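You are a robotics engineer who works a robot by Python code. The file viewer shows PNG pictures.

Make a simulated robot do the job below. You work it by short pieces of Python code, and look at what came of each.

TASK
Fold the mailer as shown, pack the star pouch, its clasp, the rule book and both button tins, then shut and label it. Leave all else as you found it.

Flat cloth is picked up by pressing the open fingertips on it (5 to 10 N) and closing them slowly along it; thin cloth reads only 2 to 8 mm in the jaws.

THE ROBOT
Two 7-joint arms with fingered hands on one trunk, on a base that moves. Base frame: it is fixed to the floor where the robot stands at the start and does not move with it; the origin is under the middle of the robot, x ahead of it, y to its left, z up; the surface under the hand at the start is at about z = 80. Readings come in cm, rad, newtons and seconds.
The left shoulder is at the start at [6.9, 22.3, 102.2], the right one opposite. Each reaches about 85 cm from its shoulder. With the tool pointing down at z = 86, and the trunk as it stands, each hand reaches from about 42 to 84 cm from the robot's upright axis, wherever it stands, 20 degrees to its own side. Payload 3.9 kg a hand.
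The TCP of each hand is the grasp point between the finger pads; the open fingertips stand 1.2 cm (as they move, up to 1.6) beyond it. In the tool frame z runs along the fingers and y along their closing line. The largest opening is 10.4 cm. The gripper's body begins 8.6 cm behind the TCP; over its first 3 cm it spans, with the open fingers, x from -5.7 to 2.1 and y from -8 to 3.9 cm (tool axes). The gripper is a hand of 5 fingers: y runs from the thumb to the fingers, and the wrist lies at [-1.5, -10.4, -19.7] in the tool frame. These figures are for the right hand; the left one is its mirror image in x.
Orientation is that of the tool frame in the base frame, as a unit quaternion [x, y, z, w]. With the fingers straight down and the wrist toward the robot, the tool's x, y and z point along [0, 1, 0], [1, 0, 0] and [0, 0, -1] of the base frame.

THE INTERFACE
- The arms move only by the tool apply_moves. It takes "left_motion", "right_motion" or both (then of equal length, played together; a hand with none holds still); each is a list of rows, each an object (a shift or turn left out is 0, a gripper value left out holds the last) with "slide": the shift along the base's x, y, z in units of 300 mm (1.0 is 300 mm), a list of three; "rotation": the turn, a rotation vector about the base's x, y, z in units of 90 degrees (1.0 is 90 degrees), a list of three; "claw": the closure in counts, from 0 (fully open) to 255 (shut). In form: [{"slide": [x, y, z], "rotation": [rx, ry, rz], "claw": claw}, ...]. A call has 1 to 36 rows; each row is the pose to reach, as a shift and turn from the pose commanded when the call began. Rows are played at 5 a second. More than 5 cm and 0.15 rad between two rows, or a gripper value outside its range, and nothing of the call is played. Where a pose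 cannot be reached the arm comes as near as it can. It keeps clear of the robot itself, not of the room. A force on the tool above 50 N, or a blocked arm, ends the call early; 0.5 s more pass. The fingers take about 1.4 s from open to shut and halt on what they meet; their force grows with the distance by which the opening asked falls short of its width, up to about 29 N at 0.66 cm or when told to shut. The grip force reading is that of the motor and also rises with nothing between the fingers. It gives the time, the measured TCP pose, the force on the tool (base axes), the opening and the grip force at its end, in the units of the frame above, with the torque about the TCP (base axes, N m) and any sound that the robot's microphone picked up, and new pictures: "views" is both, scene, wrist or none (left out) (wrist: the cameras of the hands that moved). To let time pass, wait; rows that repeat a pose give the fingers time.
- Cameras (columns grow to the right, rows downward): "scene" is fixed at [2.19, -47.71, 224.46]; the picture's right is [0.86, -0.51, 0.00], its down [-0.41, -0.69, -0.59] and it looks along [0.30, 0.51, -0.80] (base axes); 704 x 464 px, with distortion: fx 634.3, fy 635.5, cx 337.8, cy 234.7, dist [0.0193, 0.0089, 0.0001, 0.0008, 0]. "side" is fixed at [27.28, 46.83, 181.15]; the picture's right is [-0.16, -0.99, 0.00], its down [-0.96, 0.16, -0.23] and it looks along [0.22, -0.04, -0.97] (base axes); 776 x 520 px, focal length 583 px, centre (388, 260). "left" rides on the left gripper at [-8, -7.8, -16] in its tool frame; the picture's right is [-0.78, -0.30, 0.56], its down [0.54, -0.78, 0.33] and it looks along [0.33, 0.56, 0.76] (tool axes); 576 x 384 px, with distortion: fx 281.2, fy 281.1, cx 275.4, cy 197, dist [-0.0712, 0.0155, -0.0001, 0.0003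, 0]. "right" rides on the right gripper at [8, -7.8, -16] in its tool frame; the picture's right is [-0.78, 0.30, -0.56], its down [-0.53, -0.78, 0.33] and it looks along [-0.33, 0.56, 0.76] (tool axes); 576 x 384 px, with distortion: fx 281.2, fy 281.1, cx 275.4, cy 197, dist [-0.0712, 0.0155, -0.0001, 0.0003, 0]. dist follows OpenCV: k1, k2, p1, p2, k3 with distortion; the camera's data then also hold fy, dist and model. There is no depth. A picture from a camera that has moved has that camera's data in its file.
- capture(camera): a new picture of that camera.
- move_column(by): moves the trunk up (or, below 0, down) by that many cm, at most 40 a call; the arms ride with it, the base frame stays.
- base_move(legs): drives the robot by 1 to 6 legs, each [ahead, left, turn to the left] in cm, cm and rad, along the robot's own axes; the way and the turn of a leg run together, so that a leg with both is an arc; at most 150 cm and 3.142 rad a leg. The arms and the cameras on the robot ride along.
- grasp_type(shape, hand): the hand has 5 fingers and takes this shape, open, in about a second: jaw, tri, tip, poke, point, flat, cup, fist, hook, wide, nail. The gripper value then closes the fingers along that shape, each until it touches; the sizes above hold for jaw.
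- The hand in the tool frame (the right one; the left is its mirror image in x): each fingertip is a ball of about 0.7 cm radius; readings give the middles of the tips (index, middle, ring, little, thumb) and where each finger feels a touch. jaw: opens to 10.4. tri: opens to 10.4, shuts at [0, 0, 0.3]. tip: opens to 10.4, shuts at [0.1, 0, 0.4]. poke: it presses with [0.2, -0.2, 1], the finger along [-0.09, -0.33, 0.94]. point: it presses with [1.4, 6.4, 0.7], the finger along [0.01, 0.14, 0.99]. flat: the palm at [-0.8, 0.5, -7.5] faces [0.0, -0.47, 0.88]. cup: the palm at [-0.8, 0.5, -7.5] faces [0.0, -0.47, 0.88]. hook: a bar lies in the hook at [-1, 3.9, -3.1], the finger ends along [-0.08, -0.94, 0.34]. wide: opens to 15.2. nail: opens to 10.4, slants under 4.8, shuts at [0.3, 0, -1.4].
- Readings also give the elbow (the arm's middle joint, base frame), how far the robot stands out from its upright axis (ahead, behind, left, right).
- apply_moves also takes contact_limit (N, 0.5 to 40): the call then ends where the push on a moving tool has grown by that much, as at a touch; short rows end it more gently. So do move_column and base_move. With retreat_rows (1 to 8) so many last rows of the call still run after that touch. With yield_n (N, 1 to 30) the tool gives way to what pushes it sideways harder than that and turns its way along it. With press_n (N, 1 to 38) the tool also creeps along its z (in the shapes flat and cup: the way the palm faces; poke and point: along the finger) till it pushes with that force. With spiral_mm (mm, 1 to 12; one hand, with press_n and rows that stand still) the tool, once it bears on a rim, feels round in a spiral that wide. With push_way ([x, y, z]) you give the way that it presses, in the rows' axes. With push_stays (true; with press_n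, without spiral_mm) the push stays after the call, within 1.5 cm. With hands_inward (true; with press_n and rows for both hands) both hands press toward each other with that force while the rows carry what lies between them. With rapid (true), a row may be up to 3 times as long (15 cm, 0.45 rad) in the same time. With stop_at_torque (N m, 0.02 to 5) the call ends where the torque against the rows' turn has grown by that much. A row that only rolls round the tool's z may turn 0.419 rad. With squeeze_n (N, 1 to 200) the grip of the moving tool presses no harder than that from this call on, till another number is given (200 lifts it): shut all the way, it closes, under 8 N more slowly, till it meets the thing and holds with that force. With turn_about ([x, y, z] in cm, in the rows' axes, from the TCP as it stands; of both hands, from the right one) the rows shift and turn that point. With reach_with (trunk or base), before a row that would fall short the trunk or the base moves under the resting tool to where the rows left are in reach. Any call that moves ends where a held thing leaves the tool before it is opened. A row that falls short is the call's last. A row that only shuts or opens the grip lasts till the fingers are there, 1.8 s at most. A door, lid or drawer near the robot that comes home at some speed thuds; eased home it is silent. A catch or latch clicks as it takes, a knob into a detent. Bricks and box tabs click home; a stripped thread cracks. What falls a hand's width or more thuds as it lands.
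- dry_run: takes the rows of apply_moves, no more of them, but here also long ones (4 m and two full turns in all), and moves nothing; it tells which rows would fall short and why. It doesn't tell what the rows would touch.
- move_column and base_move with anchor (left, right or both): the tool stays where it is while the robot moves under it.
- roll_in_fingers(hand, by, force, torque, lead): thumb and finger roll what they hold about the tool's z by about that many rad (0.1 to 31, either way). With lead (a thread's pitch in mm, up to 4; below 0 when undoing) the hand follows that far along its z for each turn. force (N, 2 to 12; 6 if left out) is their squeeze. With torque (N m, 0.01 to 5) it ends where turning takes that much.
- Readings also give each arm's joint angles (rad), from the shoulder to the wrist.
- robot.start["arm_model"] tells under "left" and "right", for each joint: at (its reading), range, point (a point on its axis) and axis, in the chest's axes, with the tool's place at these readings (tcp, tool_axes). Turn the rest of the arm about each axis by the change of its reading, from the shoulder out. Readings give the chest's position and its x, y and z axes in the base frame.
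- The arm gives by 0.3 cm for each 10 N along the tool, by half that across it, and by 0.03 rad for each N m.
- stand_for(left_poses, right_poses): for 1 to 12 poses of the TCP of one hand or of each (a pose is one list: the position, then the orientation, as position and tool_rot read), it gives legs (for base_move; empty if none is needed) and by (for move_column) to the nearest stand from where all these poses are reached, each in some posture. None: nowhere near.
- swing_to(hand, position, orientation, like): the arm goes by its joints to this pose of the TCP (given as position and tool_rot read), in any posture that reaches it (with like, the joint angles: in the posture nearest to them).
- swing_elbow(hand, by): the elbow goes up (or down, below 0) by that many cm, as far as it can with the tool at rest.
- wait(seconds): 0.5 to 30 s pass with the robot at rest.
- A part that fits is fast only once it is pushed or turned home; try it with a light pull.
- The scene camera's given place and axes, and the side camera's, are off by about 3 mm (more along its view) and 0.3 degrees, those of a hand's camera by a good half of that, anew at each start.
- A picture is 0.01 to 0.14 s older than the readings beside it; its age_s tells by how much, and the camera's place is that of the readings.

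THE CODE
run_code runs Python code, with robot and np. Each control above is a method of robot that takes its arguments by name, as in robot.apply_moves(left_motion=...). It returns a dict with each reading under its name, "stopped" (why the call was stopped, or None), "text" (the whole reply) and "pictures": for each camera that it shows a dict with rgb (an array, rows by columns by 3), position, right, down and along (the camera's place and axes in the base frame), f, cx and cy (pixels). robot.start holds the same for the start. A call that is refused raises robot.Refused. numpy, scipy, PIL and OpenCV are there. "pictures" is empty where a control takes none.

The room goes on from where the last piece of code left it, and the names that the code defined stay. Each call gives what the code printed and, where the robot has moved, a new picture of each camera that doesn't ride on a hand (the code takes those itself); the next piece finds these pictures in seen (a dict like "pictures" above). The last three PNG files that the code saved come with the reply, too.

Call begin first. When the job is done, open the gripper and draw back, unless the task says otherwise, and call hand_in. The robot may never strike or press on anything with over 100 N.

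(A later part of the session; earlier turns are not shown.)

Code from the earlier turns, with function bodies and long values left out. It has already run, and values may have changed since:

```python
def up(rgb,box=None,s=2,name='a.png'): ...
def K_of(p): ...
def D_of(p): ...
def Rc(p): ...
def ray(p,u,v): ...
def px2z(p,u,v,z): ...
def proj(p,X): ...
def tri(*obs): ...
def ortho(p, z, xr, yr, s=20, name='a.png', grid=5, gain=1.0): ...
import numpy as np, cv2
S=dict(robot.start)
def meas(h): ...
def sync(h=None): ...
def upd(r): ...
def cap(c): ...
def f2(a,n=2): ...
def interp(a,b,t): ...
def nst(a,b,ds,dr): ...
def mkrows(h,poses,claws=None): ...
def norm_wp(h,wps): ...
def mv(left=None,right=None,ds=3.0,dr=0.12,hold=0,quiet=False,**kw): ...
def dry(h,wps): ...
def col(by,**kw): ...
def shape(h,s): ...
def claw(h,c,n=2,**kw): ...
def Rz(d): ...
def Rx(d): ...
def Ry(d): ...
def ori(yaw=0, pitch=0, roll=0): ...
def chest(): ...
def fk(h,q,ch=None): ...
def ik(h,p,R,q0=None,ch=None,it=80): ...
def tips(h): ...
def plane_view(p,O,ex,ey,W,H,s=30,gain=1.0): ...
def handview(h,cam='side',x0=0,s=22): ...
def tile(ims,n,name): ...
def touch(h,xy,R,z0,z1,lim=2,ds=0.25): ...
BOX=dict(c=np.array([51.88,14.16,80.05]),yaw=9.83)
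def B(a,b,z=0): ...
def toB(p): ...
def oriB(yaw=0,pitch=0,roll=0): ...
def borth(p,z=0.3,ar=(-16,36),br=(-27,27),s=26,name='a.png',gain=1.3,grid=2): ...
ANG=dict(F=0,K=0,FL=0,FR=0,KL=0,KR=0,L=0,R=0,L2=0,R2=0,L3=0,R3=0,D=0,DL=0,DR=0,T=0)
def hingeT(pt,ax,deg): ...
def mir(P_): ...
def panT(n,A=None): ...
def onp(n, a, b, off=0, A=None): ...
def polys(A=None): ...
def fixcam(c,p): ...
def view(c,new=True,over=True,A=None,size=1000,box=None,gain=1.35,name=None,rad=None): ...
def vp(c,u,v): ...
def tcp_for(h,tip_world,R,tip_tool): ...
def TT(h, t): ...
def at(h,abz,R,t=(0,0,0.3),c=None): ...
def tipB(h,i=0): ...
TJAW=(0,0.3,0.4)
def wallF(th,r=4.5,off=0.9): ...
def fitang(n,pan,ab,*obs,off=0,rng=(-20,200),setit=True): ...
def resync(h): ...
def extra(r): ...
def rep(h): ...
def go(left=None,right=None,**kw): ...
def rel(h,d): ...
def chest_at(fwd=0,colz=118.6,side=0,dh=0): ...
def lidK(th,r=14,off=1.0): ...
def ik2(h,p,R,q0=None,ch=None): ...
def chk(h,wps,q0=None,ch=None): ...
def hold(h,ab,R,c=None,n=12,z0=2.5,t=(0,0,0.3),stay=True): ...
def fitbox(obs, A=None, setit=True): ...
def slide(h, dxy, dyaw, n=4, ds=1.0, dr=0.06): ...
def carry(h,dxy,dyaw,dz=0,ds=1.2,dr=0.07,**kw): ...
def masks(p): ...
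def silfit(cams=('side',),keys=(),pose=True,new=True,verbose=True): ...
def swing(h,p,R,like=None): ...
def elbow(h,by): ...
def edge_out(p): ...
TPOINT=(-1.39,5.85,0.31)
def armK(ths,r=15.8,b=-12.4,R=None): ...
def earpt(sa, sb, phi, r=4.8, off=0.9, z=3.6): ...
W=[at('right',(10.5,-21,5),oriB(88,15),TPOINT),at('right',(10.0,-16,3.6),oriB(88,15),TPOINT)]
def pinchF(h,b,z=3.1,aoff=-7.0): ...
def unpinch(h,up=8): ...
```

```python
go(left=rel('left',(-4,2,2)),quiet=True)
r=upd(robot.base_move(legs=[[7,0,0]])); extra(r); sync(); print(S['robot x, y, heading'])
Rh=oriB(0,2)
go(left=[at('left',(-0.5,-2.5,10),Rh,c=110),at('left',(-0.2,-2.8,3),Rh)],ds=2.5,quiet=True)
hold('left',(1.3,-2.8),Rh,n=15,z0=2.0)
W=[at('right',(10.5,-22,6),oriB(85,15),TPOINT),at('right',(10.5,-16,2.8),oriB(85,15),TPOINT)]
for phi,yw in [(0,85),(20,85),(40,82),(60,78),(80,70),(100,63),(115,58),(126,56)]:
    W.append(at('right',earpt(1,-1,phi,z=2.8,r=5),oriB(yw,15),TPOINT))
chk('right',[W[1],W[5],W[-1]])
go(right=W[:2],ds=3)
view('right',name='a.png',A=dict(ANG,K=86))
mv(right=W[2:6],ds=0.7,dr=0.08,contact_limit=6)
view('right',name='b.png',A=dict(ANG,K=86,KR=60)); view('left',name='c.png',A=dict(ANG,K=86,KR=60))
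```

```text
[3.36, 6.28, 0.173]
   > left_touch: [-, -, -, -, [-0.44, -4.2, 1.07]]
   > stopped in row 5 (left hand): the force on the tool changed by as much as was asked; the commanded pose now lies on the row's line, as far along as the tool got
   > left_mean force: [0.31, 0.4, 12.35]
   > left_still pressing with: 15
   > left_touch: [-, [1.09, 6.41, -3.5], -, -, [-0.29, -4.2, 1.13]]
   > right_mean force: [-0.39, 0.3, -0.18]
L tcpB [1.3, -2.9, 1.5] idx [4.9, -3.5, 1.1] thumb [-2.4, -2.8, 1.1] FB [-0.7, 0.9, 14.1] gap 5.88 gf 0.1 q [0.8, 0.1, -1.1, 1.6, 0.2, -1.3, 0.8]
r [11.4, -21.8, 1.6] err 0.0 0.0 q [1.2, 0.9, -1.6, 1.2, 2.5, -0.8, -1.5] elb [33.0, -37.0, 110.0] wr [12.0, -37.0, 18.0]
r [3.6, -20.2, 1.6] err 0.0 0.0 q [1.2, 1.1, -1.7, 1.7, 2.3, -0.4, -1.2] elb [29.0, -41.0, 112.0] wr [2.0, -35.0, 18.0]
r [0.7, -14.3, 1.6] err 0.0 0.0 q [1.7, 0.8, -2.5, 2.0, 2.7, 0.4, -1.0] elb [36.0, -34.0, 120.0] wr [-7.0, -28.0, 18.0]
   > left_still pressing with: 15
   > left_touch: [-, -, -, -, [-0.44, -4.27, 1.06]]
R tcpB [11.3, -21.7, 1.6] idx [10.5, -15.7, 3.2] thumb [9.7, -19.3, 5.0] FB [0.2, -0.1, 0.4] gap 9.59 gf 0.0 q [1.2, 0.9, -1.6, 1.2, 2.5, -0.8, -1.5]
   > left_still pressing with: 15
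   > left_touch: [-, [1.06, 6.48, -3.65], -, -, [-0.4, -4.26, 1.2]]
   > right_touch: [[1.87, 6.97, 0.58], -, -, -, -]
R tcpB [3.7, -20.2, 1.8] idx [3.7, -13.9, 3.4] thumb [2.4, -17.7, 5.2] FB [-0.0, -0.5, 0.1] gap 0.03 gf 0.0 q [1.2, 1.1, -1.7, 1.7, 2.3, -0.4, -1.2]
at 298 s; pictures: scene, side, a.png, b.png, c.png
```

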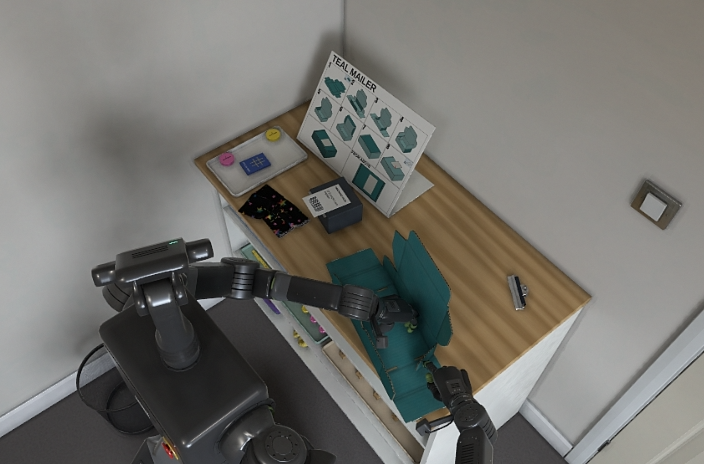

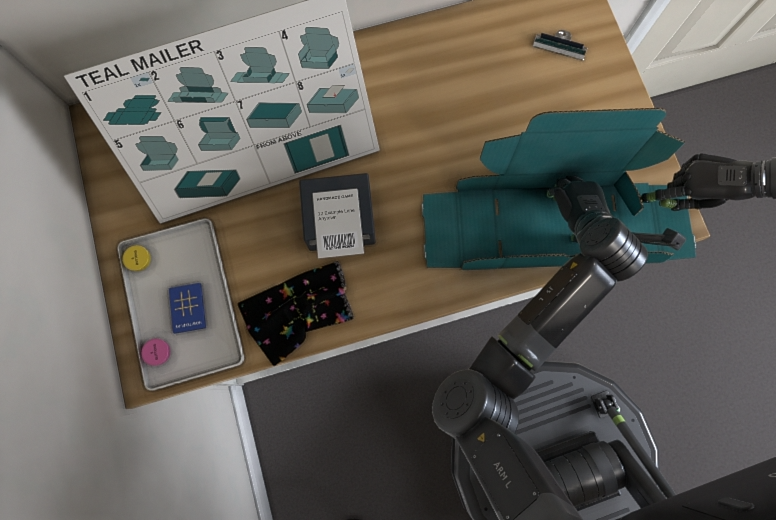

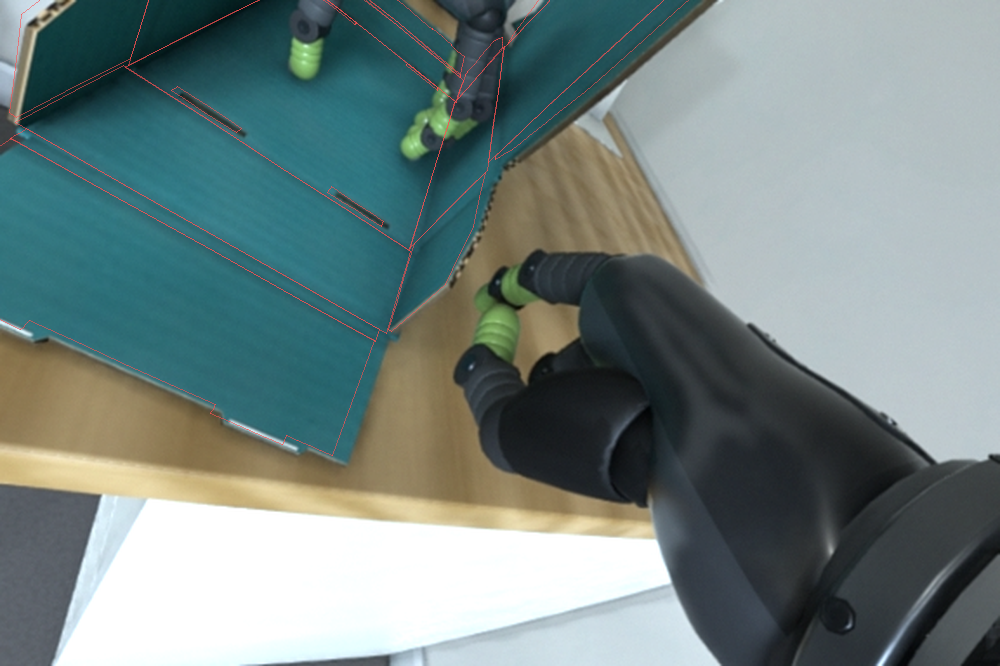

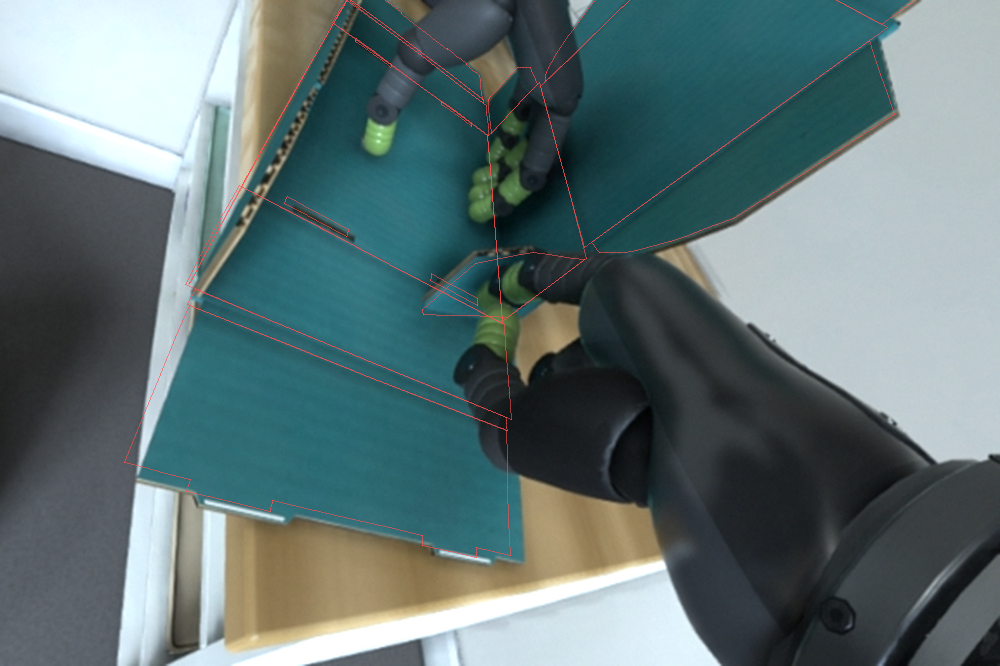

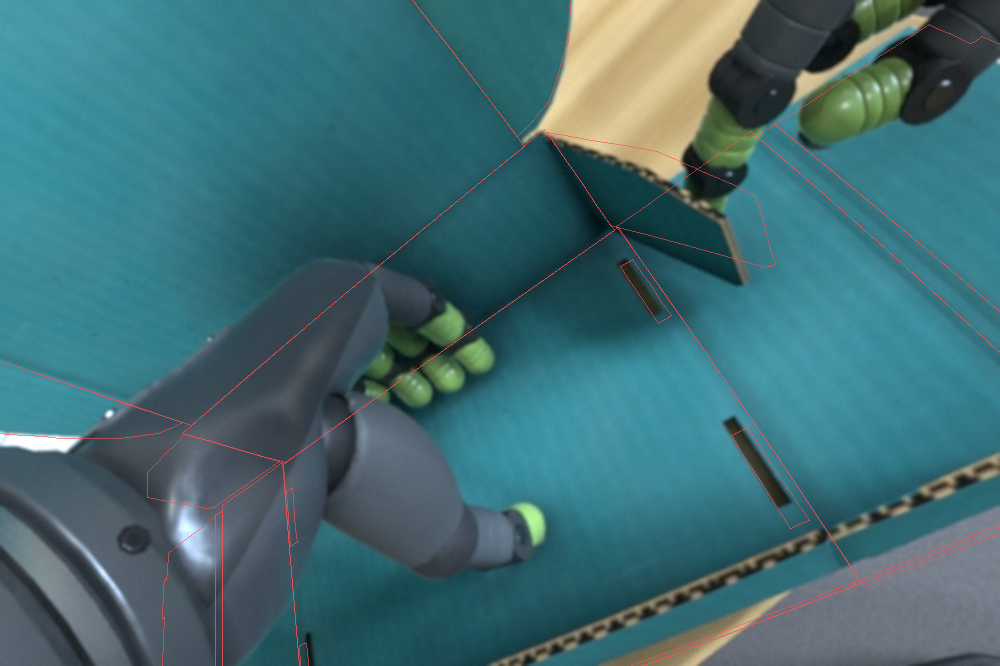

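```python
W2=[at('right',earpt(1,-1,phi,z=2.8,r=5,off=1.2),oriB(yw,15),TPOINT) for phi,yw in [(80,70),(100,63),(115,58),(126,56)]]
mv(right=W2,ds=0.8,dr=0.08,hold=10)
view('left',name='a.png',A=dict(ANG,K=86,KR=126))
mv(right=[W2[2],W2[1],W2[0],at('right',(1.5,-16,3.5),oriB(70,15),TPOINT)],ds=1.5,hold=2)
view('left',name='b.png',A=dict(ANG,K=86,KR=90))
```

```text
> left_mean force: [-2.58, 1.06, 15.41]
   > left_still pressing with: 15
   > left_touch: [-, -, -, -, [-0.39, -4.15, 1.08]]
   > right_mean force: [-0.45, -0.59, -0.08]
   > right_touch: [[0.99, 6.99, 0.46], -, -, -, -]
R tcpB [0.5, -14.6, 1.8] idx [2.9, -8.7, 3.4] thumb [0.3, -11.7, 5.2] FB [0.6, -0.1, 0.1] gap 0.03 gf 0.0 q [1.8, 0.8, -2.5, 2.0, 2.7, 0.4, -1.0]
   > left_mean force: [-2.36, 1.57, 14.24]
   > left_still pressing with: 15
   > left_touch: [-, -, -, -, [-0.39, -4.24, 1.06]]
   > right_mean force: [-0.6, 0.21, 0.16]
R tcpB [0.8, -21.9, 2.3] idx [1.6, -15.8, 3.9] thumb [-0.1, -19.2, 5.7] FB [0.3, -0.7, 0.7] gap 9.59 gf 0.0 q [1.5, 1.2, -2.1, 1.9, 2.3, -0.2, -1.1]
at 305 s; pictures: scene, side, a.png, b.png
```

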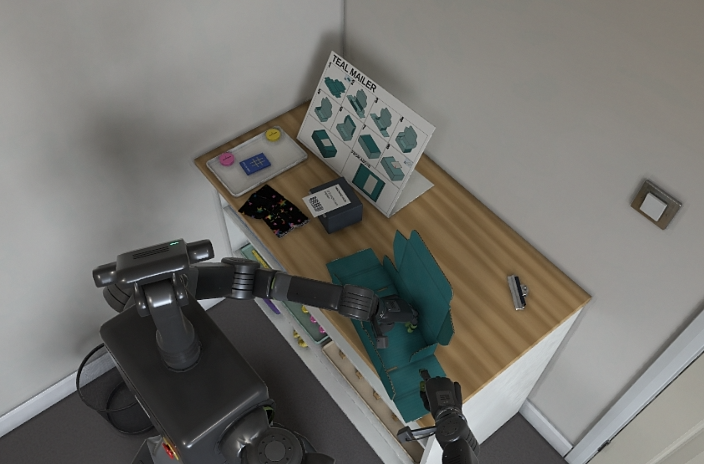

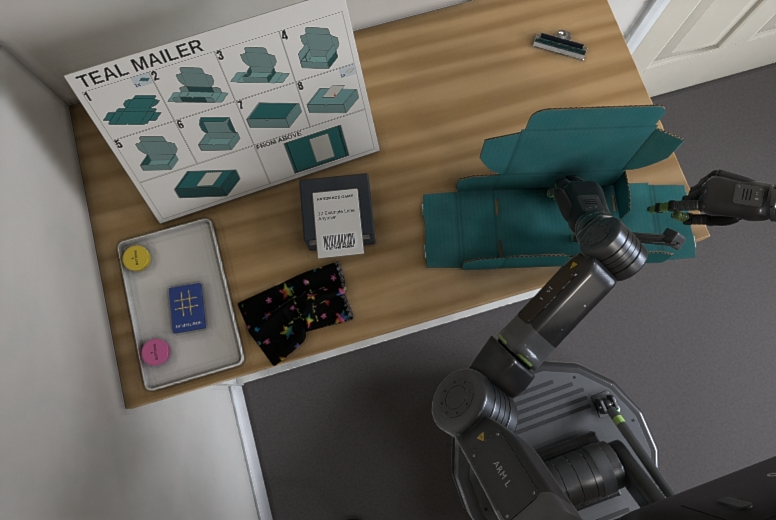

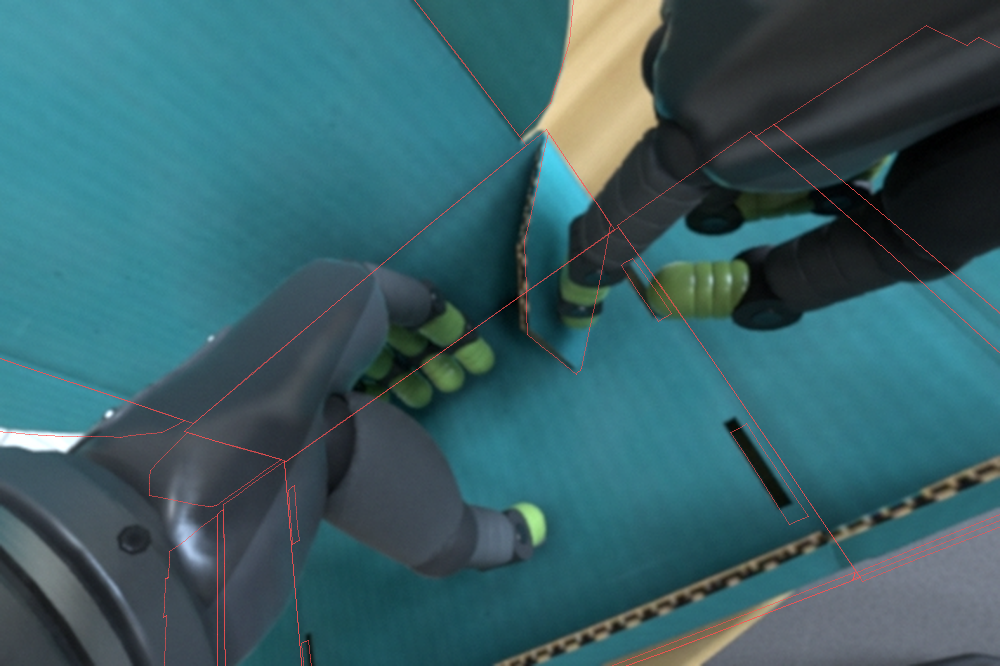

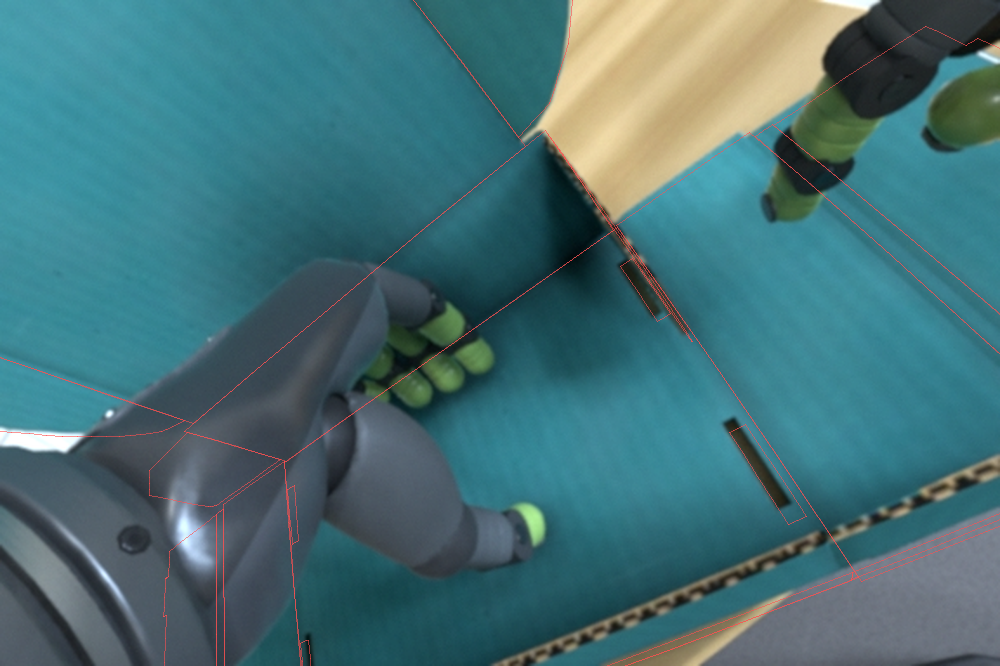

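```python
ANG['KR']=90
def unhold(h,up=1.5):
    sync(h); mv(**{h:rel(h,(0,0,up+0.8))},ds=1.5,quiet=True); sync(h)
unhold('left',1.0)
hold('left',(-2.4,-2.8),oriB(0,2),n=15,z0=1.8)
go(right=[at('right',(0,-22,4),oriB(72,15),TPOINT),at('right',(-10.5,-21,3.5),oriB(72,15),TPOINT),at('right',(-10.3,-16.2,2.8),oriB(72,15),TPOINT)],ds=2.5)
view('left',name='a.png',A=dict(ANG,F=86))
W=[at('right',earpt(-1,-1,phi,z=2.8,r=5,off=1.2),oriB(yw,15),TPOINT) for phi,yw in [(0,72),(20,72),(40,72),(60,74),(80,76),(100,78),(115,80),(126,80)]]
r=mv(right=W[:4],ds=0.8,dr=0.08,contact_limit=5)
view('left',name='b.png',A=dict(ANG,F=86,FR=60))
if not r['stopped']:
    mv(right=W[4:],ds=0.8,dr=0.08,hold=10)
    view('left',name='b.png',A=dict(ANG,F=86,FR=126))
    mv(right=[W[-2],W[-3],W[-4],at('right',(-2,-17,3.5),oriB(72,15),TPOINT)],ds=1.5,hold=2)
    view('left',name='c.png',A=dict(ANG,F=86,FR=90))
```

```text
> left_touch: [-, -, -, -, [-0.39, -4.22, 1.25]]
   > stopped in row 3 (left hand): the force on the tool changed by as much as was asked; the commanded pose now lies on the row's line, as far along as the tool got
   > left_mean force: [0.06, 0.99, 13.34]
   > left_still pressing with: 15
   > left_touch: [-, -, -, -, [-0.28, -4.31, 1.1]]
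   > right_mean force: [-0.09, 0.0, 0.14]
L tcpB [-2.4, -3.0, 1.5] idx [1.3, -3.6, 1.1] thumb [-6.1, -3.0, 1.0] FB [-1.1, 1.4, 14.6] gap 5.94 gf 0.1 q [0.7, 0.2, -1.1, 1.7, 0.2, -1.4, 0.8]
   > left_still pressing with: 15
   > left_touch: [-, -, -, -, [-0.36, -4.23, 1.26]]
R tcpB [-10.7, -22.1, 1.7] idx [-10.2, -16.0, 3.3] thumb [-11.7, -19.5, 5.0] FB [0.4, 0.1, -0.5] gap 9.59 gf 0.1 q [1.0, 1.4, -1.7, 2.2, 0.8, -0.2, 0.2]
   > left_still pressing with: 15
   > left_touch: [-, -, -, -, [-0.47, -4.16, 1.21]]
   > right_touch: [[1.04, 6.83, 0.57], -, -, -, -]
R tcpB [-3.9, -20.4, 1.7] idx [-3.5, -14.3, 3.2] thumb [-5.0, -17.7, 5.1] FB [-0.7, -0.3, 0.7] gap 9.59 gf 0.0 q [1.7, 1.1, -2.5, 2.0, 1.2, 0.1, 0.1]
   > left_mean force: [-1.63, 2.26, 15.49]
   > left_still pressing with: 15
   > left_touch: [-, -, -, -, [-0.37, -4.23, 1.07]]
   > right_mean force: [0.38, -0.5, -0.03]
   > right_touch: [[1.84, 6.59, 0.62], -, -, -, -]
R tcpB [-2.3, -14.9, 1.7] idx [-2.6, -8.8, 3.2] thumb [-3.7, -12.4, 5.1] FB [0.1, -0.7, 0.9] gap 9.59 gf 0.1 q [1.8, 0.9, -2.5, 1.9, 1.0, 0.1, 0.4]
   > left_mean force: [-1.36, 2.35, 15.51]
   > left_still pressing with: 15
   > left_touch: [-, -, -, -, [-0.4, -4.21, 1.22]]
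   > right_mean force: [-0.05, -0.07, -0.22]
R tcpB [-2.5, -23.0, 2.2] idx [-2.1, -16.8, 3.8] thumb [-3.6, -20.3, 5.6] FB [0.2, 0.1, 0.3] gap 9.59 gf 0.2 q [1.8, 1.2, -2.6, 2.0, 0.7, 0.1, 0.5]
at 324 s; pictures: scene, side, a.png, b.png, c.png
```

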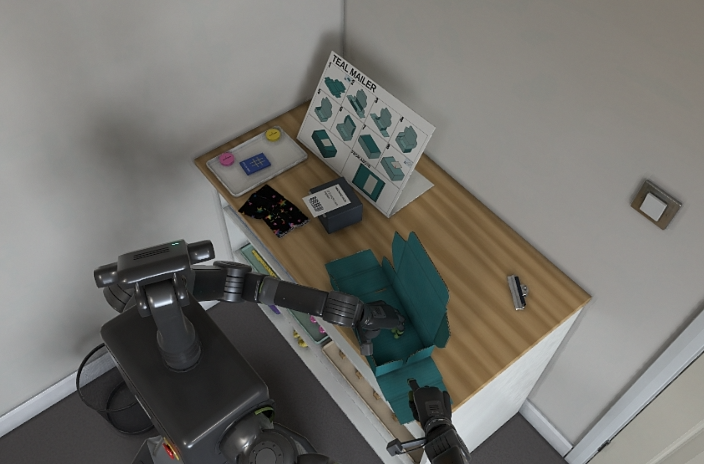

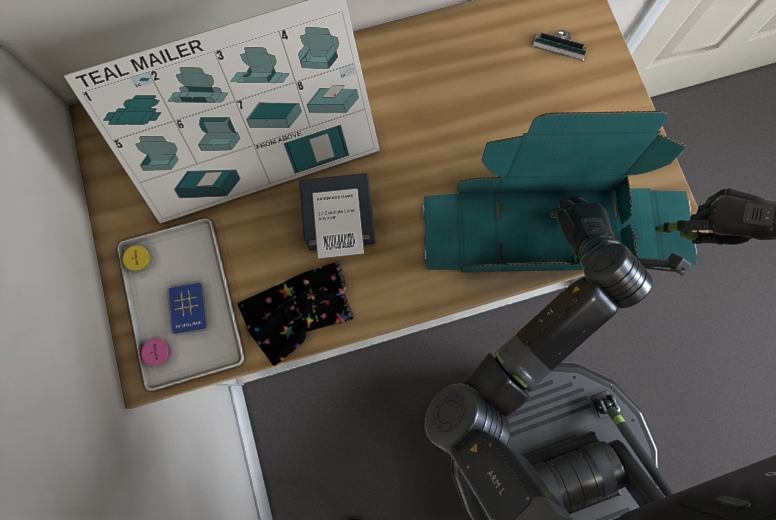

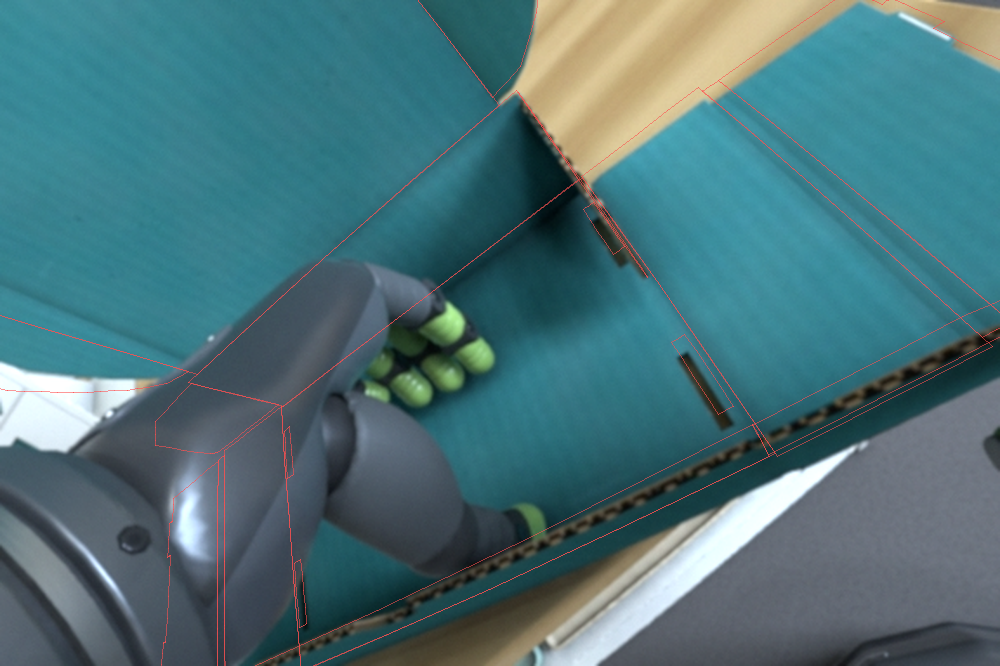

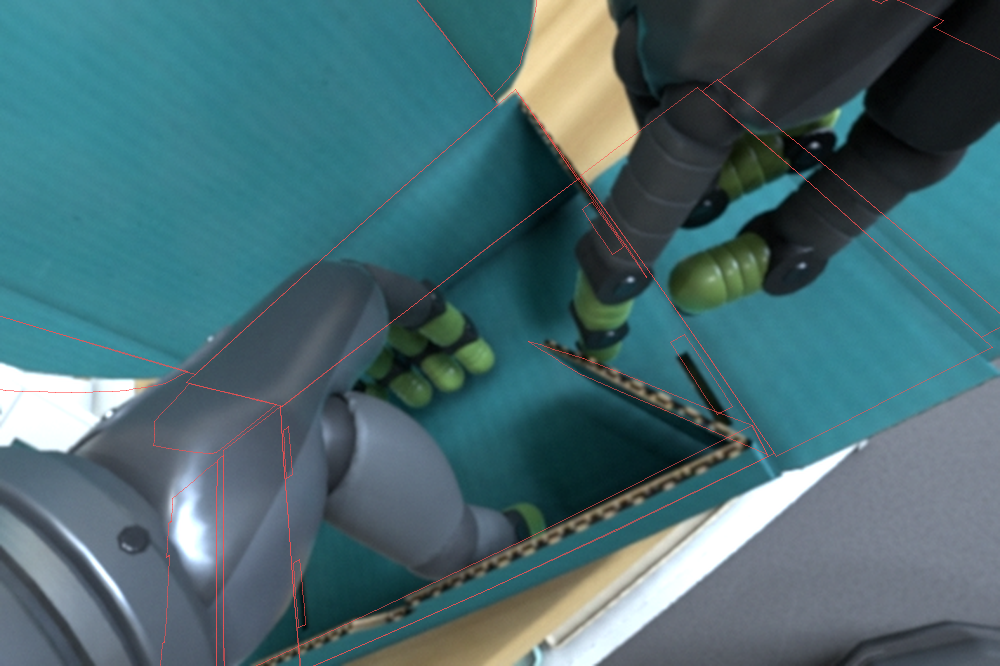

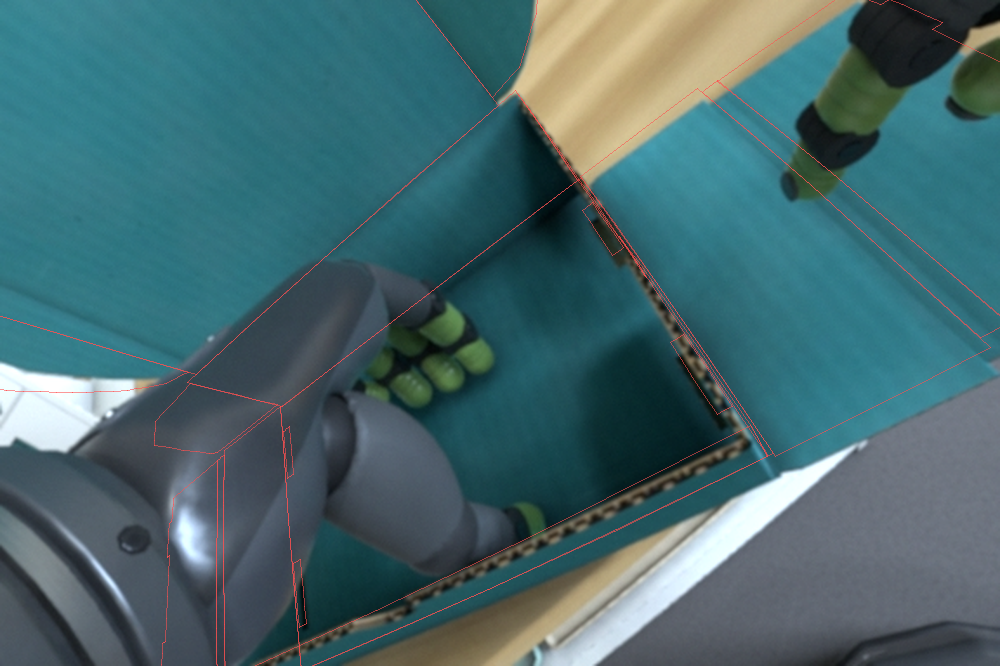

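```python
ANG.update(FR=91,F=92,K=90,D=0)
go(right=[at('right',(-3,-26,9),oriB(60,12),TPOINT),([48,-25,102],ori(15,8))],ds=3.5,quiet=True)
shape('right','jaw')
unhold('left',2)
go(left=[at('left',(-2,0,10),oriB(0,0))],quiet=True)
silfit(('side',),())
pinchF('left',2.5)
carry('left',(-0.5,0),28,dz=0.15,hold=1)
unpinch('left')
go(left=[([42,42,102],ori(0,8),0)],ds=4)
silfit(('side',),('K','D'))
print(edge_out(B(0,0)))
view('side',new=False,name='b.png'); view('left',name='c.png')
```

```text
!! right off by 10.79 0.443
   > left_still pressing with: 15
   > left_touch: [-, -, -, -, [-0.42, -4.17, 1.14]]
fit c [51.86, 11.82, 80.05] yaw -7.2 {} moved [0.27, -0.16, 0.0] 0.2
   > left_mean force: [-0.33, -0.14, 0.24]
   > left_touch: [[-0.25, 0.48, 0.18], [0.95, 0.51, 0.14], [2.69, 0.49, -0.05], [4.3, 0.52, -1.2], [0.02, 0.14, -0.12]]
   > right_mean force: [-0.12, 0.08, -0.02]
L tcpB [-7.2, 2.4, 3.4] idx [-6.3, 2.2, 3.1] thumb [-7.5, 2.3, 3.5] FB [0.0, -0.2, 0.8] gap 0.91 gf 28.5 q [0.6, 0.4, -1.0, 2.0, 0.3, -1.5, 0.8]
   > left_touch: [[-0.34, 0.41, 0.29], [1.08, 0.42, 0.21], [2.66, 0.33, 0.06], [4.31, 0.38, -1.2], [0.05, 0.15, -0.05]]
L tcpB [-7.8, -1.5, 3.4] idx [-7.0, -1.4, 3.1] thumb [-8.2, -1.7, 3.5] FB [-0.0, 0.2, 1.2] gap 0.76 gf 29.0 q [0.6, 0.1, -1.0, 1.9, -0.1, -1.8, 1.2]
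L tcpB [2.0, 31.5, 22.3] idx [7.1, 29.0, 22.9] thumb [-3.5, 33.5, 21.3] FB [0.5, 0.1, 0.1] gap 9.57 gf 0.1 q [0.9, 1.3, -0.7, 2.2, 1.0, -1.2, 0.7]
fit c [51.89, 12.26, 80.05] yaw 21.6 {'K': 86.6, 'D': -0.4} moved [0.53, 0.45, 0.0] 0.8
(-25.9, -9.4)
at 346 s; pictures: scene, side, b.png, c.png
```

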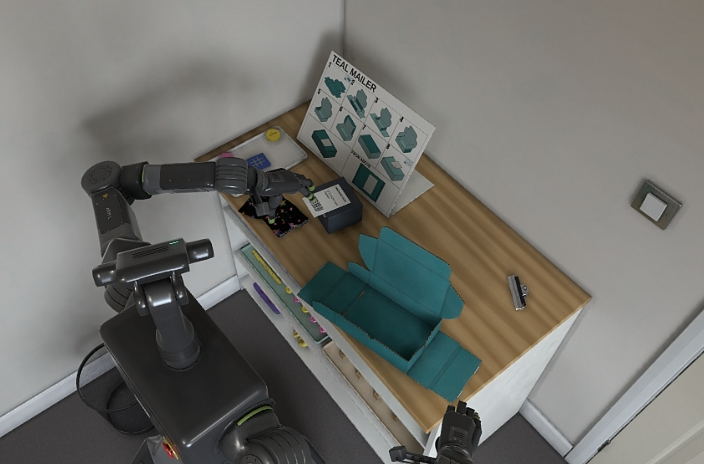

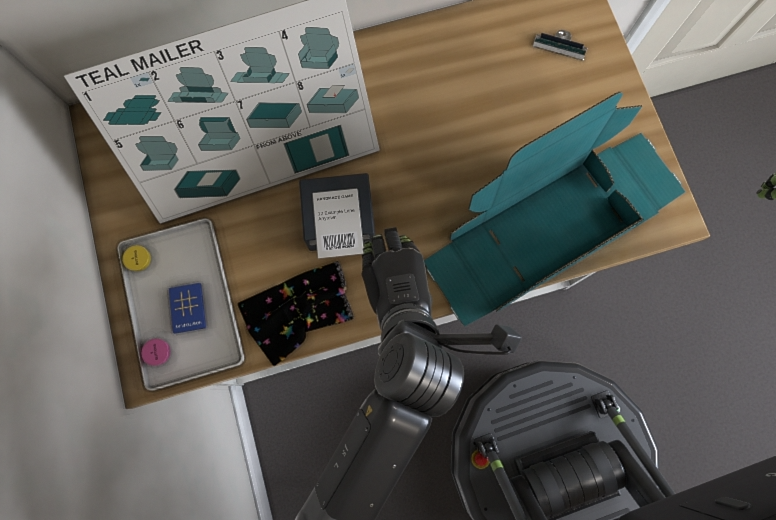

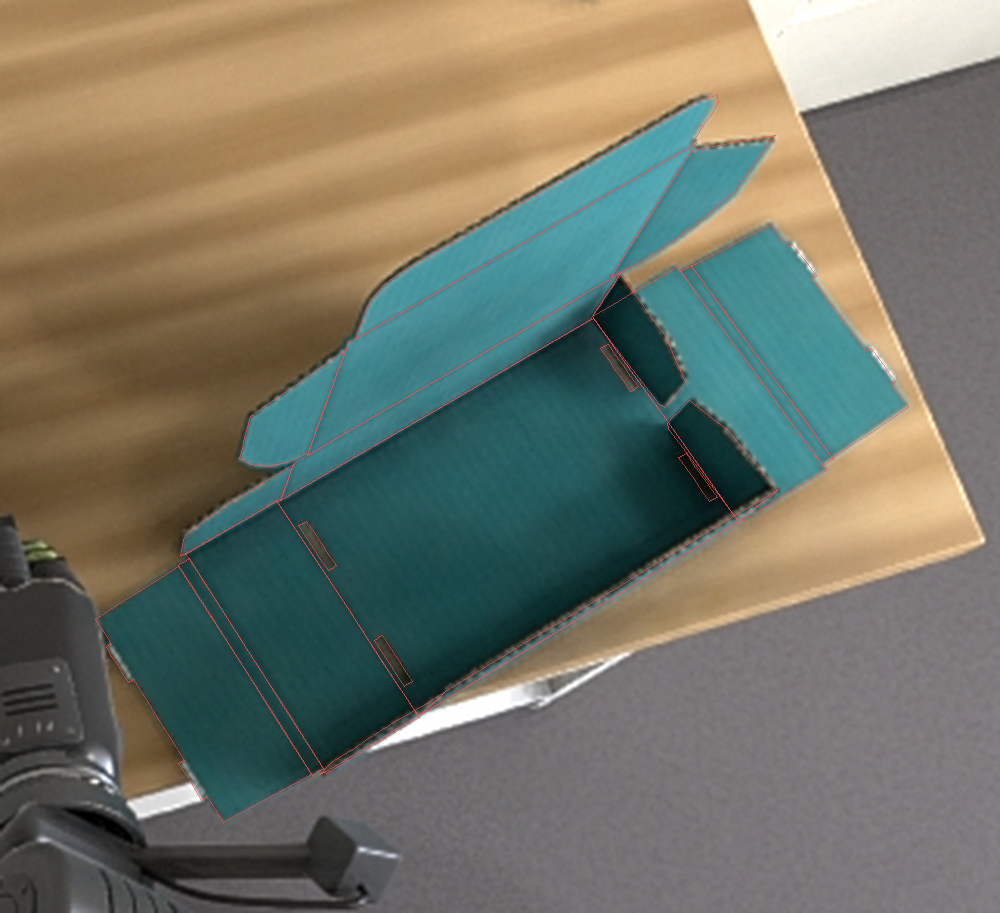

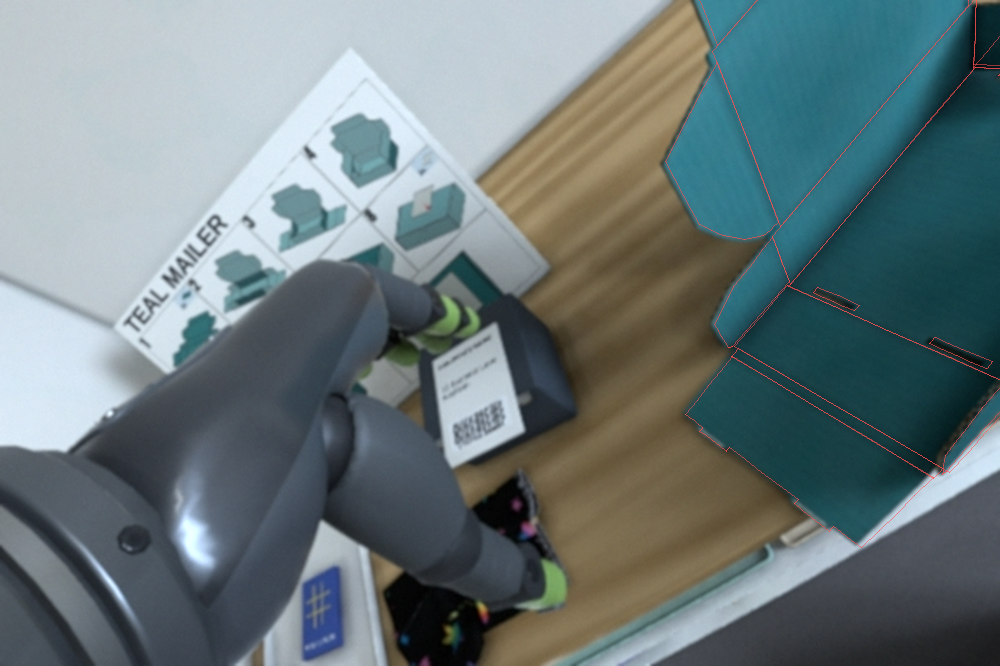

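```python
rep('right')
p=np.array([46,-16,100.]);R=oriB(0,2)
q,e,a=ik('right',p,R,[0.8,0.8,-0.9,2.1,0.6,-1.5,0.8]); print(q,e,a)
swing('right',p,R,q)
shape('left','point')
Rh=oriB(0,2)
go(right=[at('right',(-1.5,1,14),Rh,c=110),at('right',(-0.2,2.8,3),Rh)],ds=3,quiet=True)
hold('right',(1.3,2.8),Rh,n=15,z0=2.0)
W=[at('left',(8,23,14),oriB(-60,12),TPOINT),at('left',(11,19.5,8),oriB(-78,15),TPOINT),at('left',(10.5,16,2.8),oriB(-80,15),TPOINT)]
chk('left',W)
go(left=W,ds=2.5)
silfit(('side',),())
view('right',name='a.png'); view('left',name='b.png')
```

```text
R tcpB [-19.1, -28.3, 12.6] idx [-13.8, -25.8, 13.5] thumb [-24.6, -30.2, 11.4] FB [0.6, 0.2, 0.4] gap 10.12 gf 0.0 q [2.4, 1.9, -2.6, 2.2, -1.8, 0.8, 3.0]
[ 0.6781216   1.39635218 -0.5520755   2.35532442  1.10969133 -1.21485929
  0.71965591] 0.00039218348650637874 1.431797041358284e-05
R tcpB [-15.8, -24.2, 20.0] idx [-10.0, -23.6, 20.0] thumb [-21.8, -24.2, 19.7] FB [-0.5, 0.3, 0.0] gap 10.12 gf 0.0 q [0.7, 1.4, -0.5, 2.4, 1.1, -1.2, 0.7]
   > stopped in row 5 (right hand): the force on the tool changed by as much as was asked; the commanded pose now lies on the row's line, as far along as the tool got
   > left_mean force: [0.0, 0.04, 0.08]
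   > right_mean force: [-0.55, -0.28, 13.25]
   > right_still pressing with: 15
   > right_touch: [-, [-1.17, 6.56, -3.54], -, -, [0.33, -4.3, 1.1]]
R tcpB [1.3, 3.0, 1.5] idx [4.9, 3.5, 1.3] thumb [-2.5, 3.0, 1.2] FB [-1.1, -1.7, 14.2] gap 5.93 gf 0.0 q [0.8, 0.3, -1.1, 1.7, 0.3, -1.3, 1.0]
l [6.3, 28.7, 13.1] err 0.0 0.0 q [0.8, 1.1, -0.8, 1.8, 1.6, -0.8, -0.5] elb [8.0, 59.0, 109.0] wr [0.0, 42.0, 30.0]
l [11.2, 25.4, 6.8] err 0.0 0.0 q [0.9, 0.8, -0.8, 1.3, 1.9, -1.1, -1.1] elb [16.0, 54.0, 104.0] wr [9.0, 41.0, 23.0]
l [10.9, 21.9, 1.6] err 0.0 0.0 q [0.9, 0.7, -0.9, 1.2, 1.9, -1.0, -1.2] elb [17.0, 52.0, 102.0] wr [10.0, 37.0, 18.0]
   > right_still pressing with: 15
   > right_touch: [-, -, -, -, [0.37, -4.24, 1.06]]
L tcpB [11.0, 21.8, 1.6] idx [10.6, 15.6, 3.3] thumb [9.6, 19.3, 5.0] FB [-0.2, -0.7, -0.5] gap 9.61 gf 0.0 q [0.8, 0.7, -0.8, 1.2, 1.8, -1.0, -1.2]
fit c [52.4, 12.51, 80.05] yaw 21.3 {} moved [0.51, 0.25, 0.0] -0.3
at 366 s; pictures: scene, side, a.png, b.png
```

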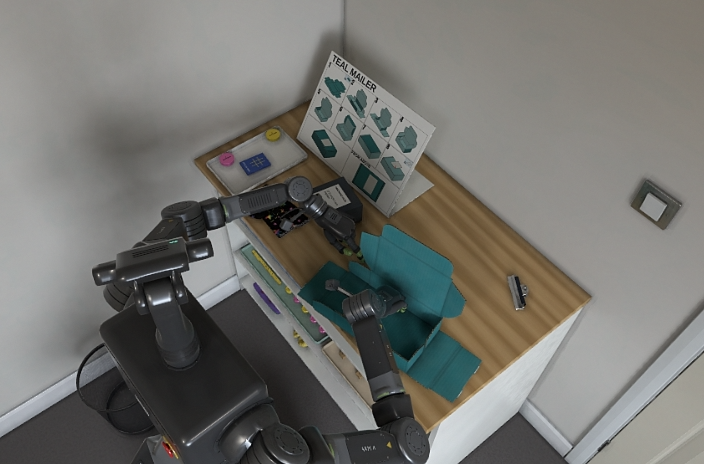

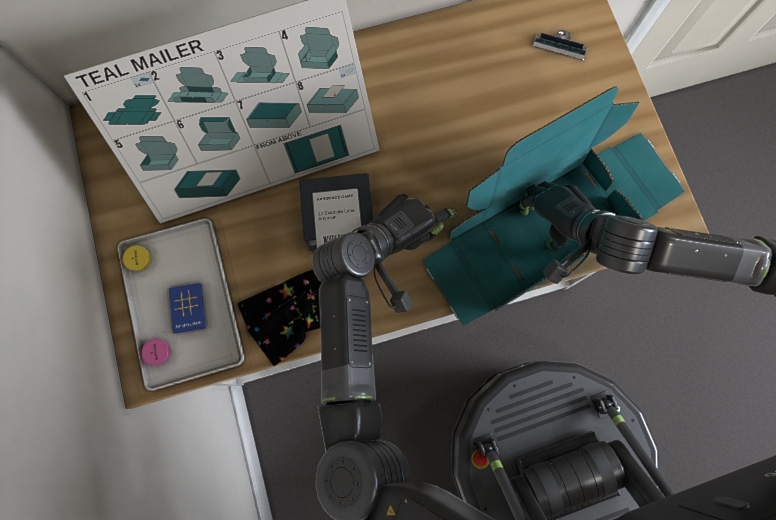

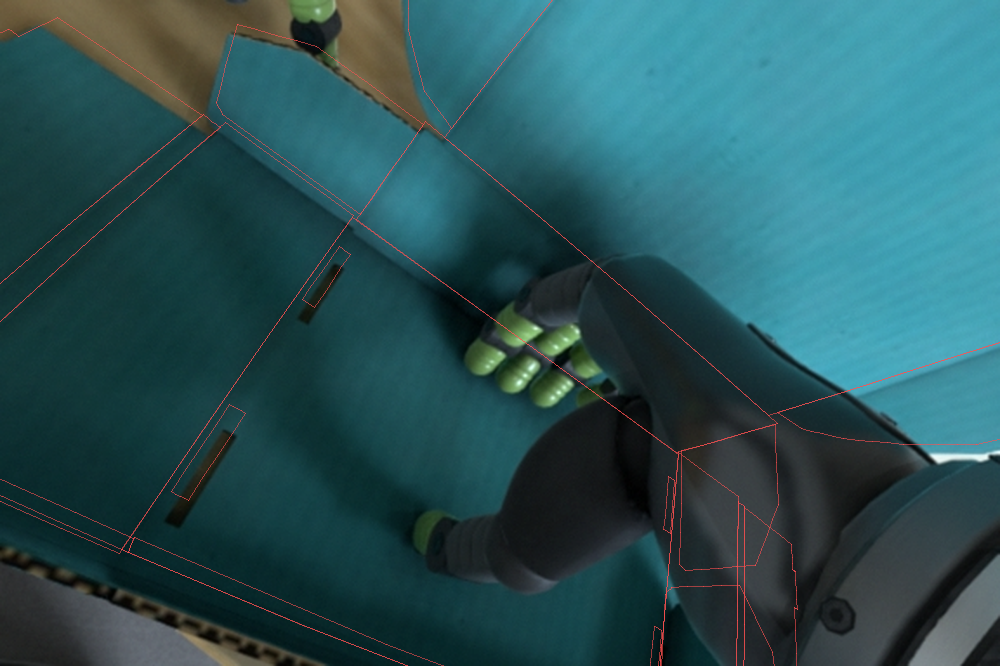

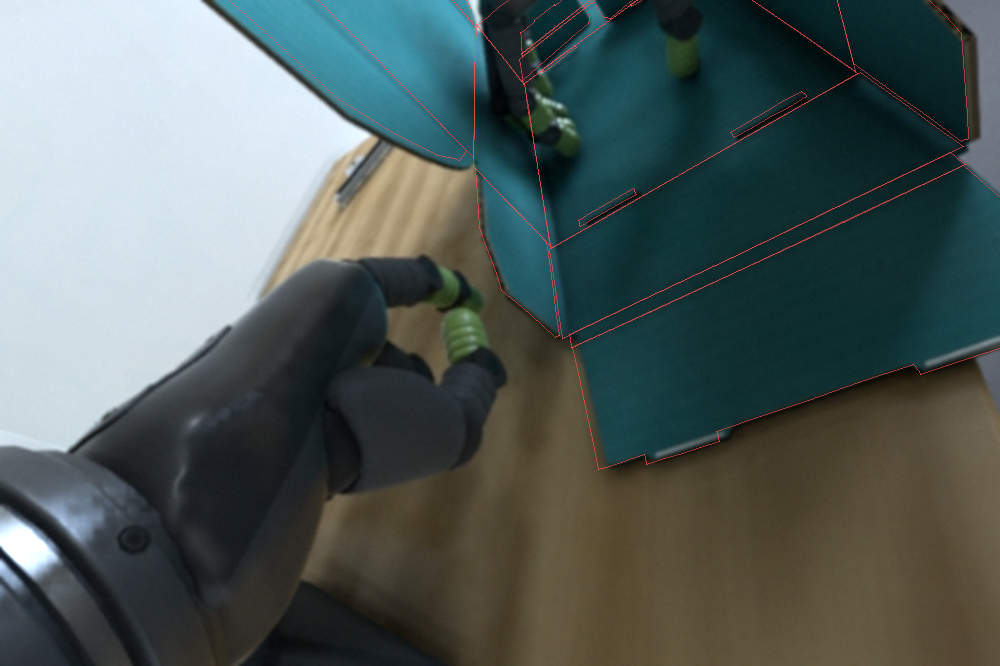

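```python
BOX['c']=np.array([51.97,12.3,80.05]); BOX['yaw']=21.5
W=[at('left',earpt(1,1,phi,z=2.8,r=5,off=1.2),oriB(-yw,15),TPOINT) for phi,yw in [(0,80),(20,80),(40,80),(60,78),(80,70),(100,63),(115,58),(124,56)]]
r=mv(left=W[:4],ds=0.8,dr=0.08,contact_limit=5)
view('right',name='a.png',A=dict(ANG,K=85,KL=60))
if not r['stopped']:
    mv(left=W[4:],ds=0.8,dr=0.08,hold=10)
    view('right',name='a.png',A=dict(ANG,K=85,KL=124))
    mv(left=[W[-2],W[-3],W[-4],at('left',(1.5,16,3.5),oriB(-70,15),TPOINT)],ds=1.5,hold=2)
    view('right',name='b.png',A=dict(ANG,K=85,KL=90))
```

```text
> left_touch: [[-1.88, 6.77, 0.58], -, -, -, -]
   > right_still pressing with: 15
   > right_touch: [-, [-1.16, 6.62, -3.59], -, -, [0.45, -4.16, 1.12]]
L tcpB [3.9, 20.2, 1.7] idx [3.8, 13.9, 3.3] thumb [2.6, 17.7, 5.1] FB [0.5, 0.4, 1.0] gap 9.61 gf 0.0 q [0.7, 0.8, -0.9, 1.6, 1.7, -0.8, -0.9]
   > left_mean force: [-0.6, 0.71, -0.39]
   > left_touch: [[-1.01, 7.08, 0.42], -, -, -, -]
   > right_mean force: [-2.22, -2.0, 15.03]
   > right_still pressing with: 15
   > right_touch: [-, -, -, -, [0.34, -4.22, 1.16]]
L tcpB [0.5, 14.6, 1.8] idx [2.8, 8.8, 3.4] thumb [0.2, 11.8, 5.1] FB [0.5, 1.0, 0.3] gap 0.0 gf 0.0 q [0.6, 0.8, -0.9, 1.9, 0.8, -0.7, 0.1]
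   > left_mean force: [-0.1, -0.04, 0.47]
   > right_mean force: [-1.97, -2.13, 14.93]
   > right_still pressing with: 15
   > right_touch: [-, -, -, -, [0.41, -4.19, 1.09]]
L tcpB [0.8, 21.7, 2.5] idx [1.6, 15.5, 4.1] thumb [-0.1, 19.0, 5.8] FB [0.0, 0.1, -0.5] gap 9.62 gf 0.1 q [0.7, 1.0, -1.0, 1.8, 1.6, -0.6, -0.7]
at 376 s; pictures: scene, side, a.png, b.png
```

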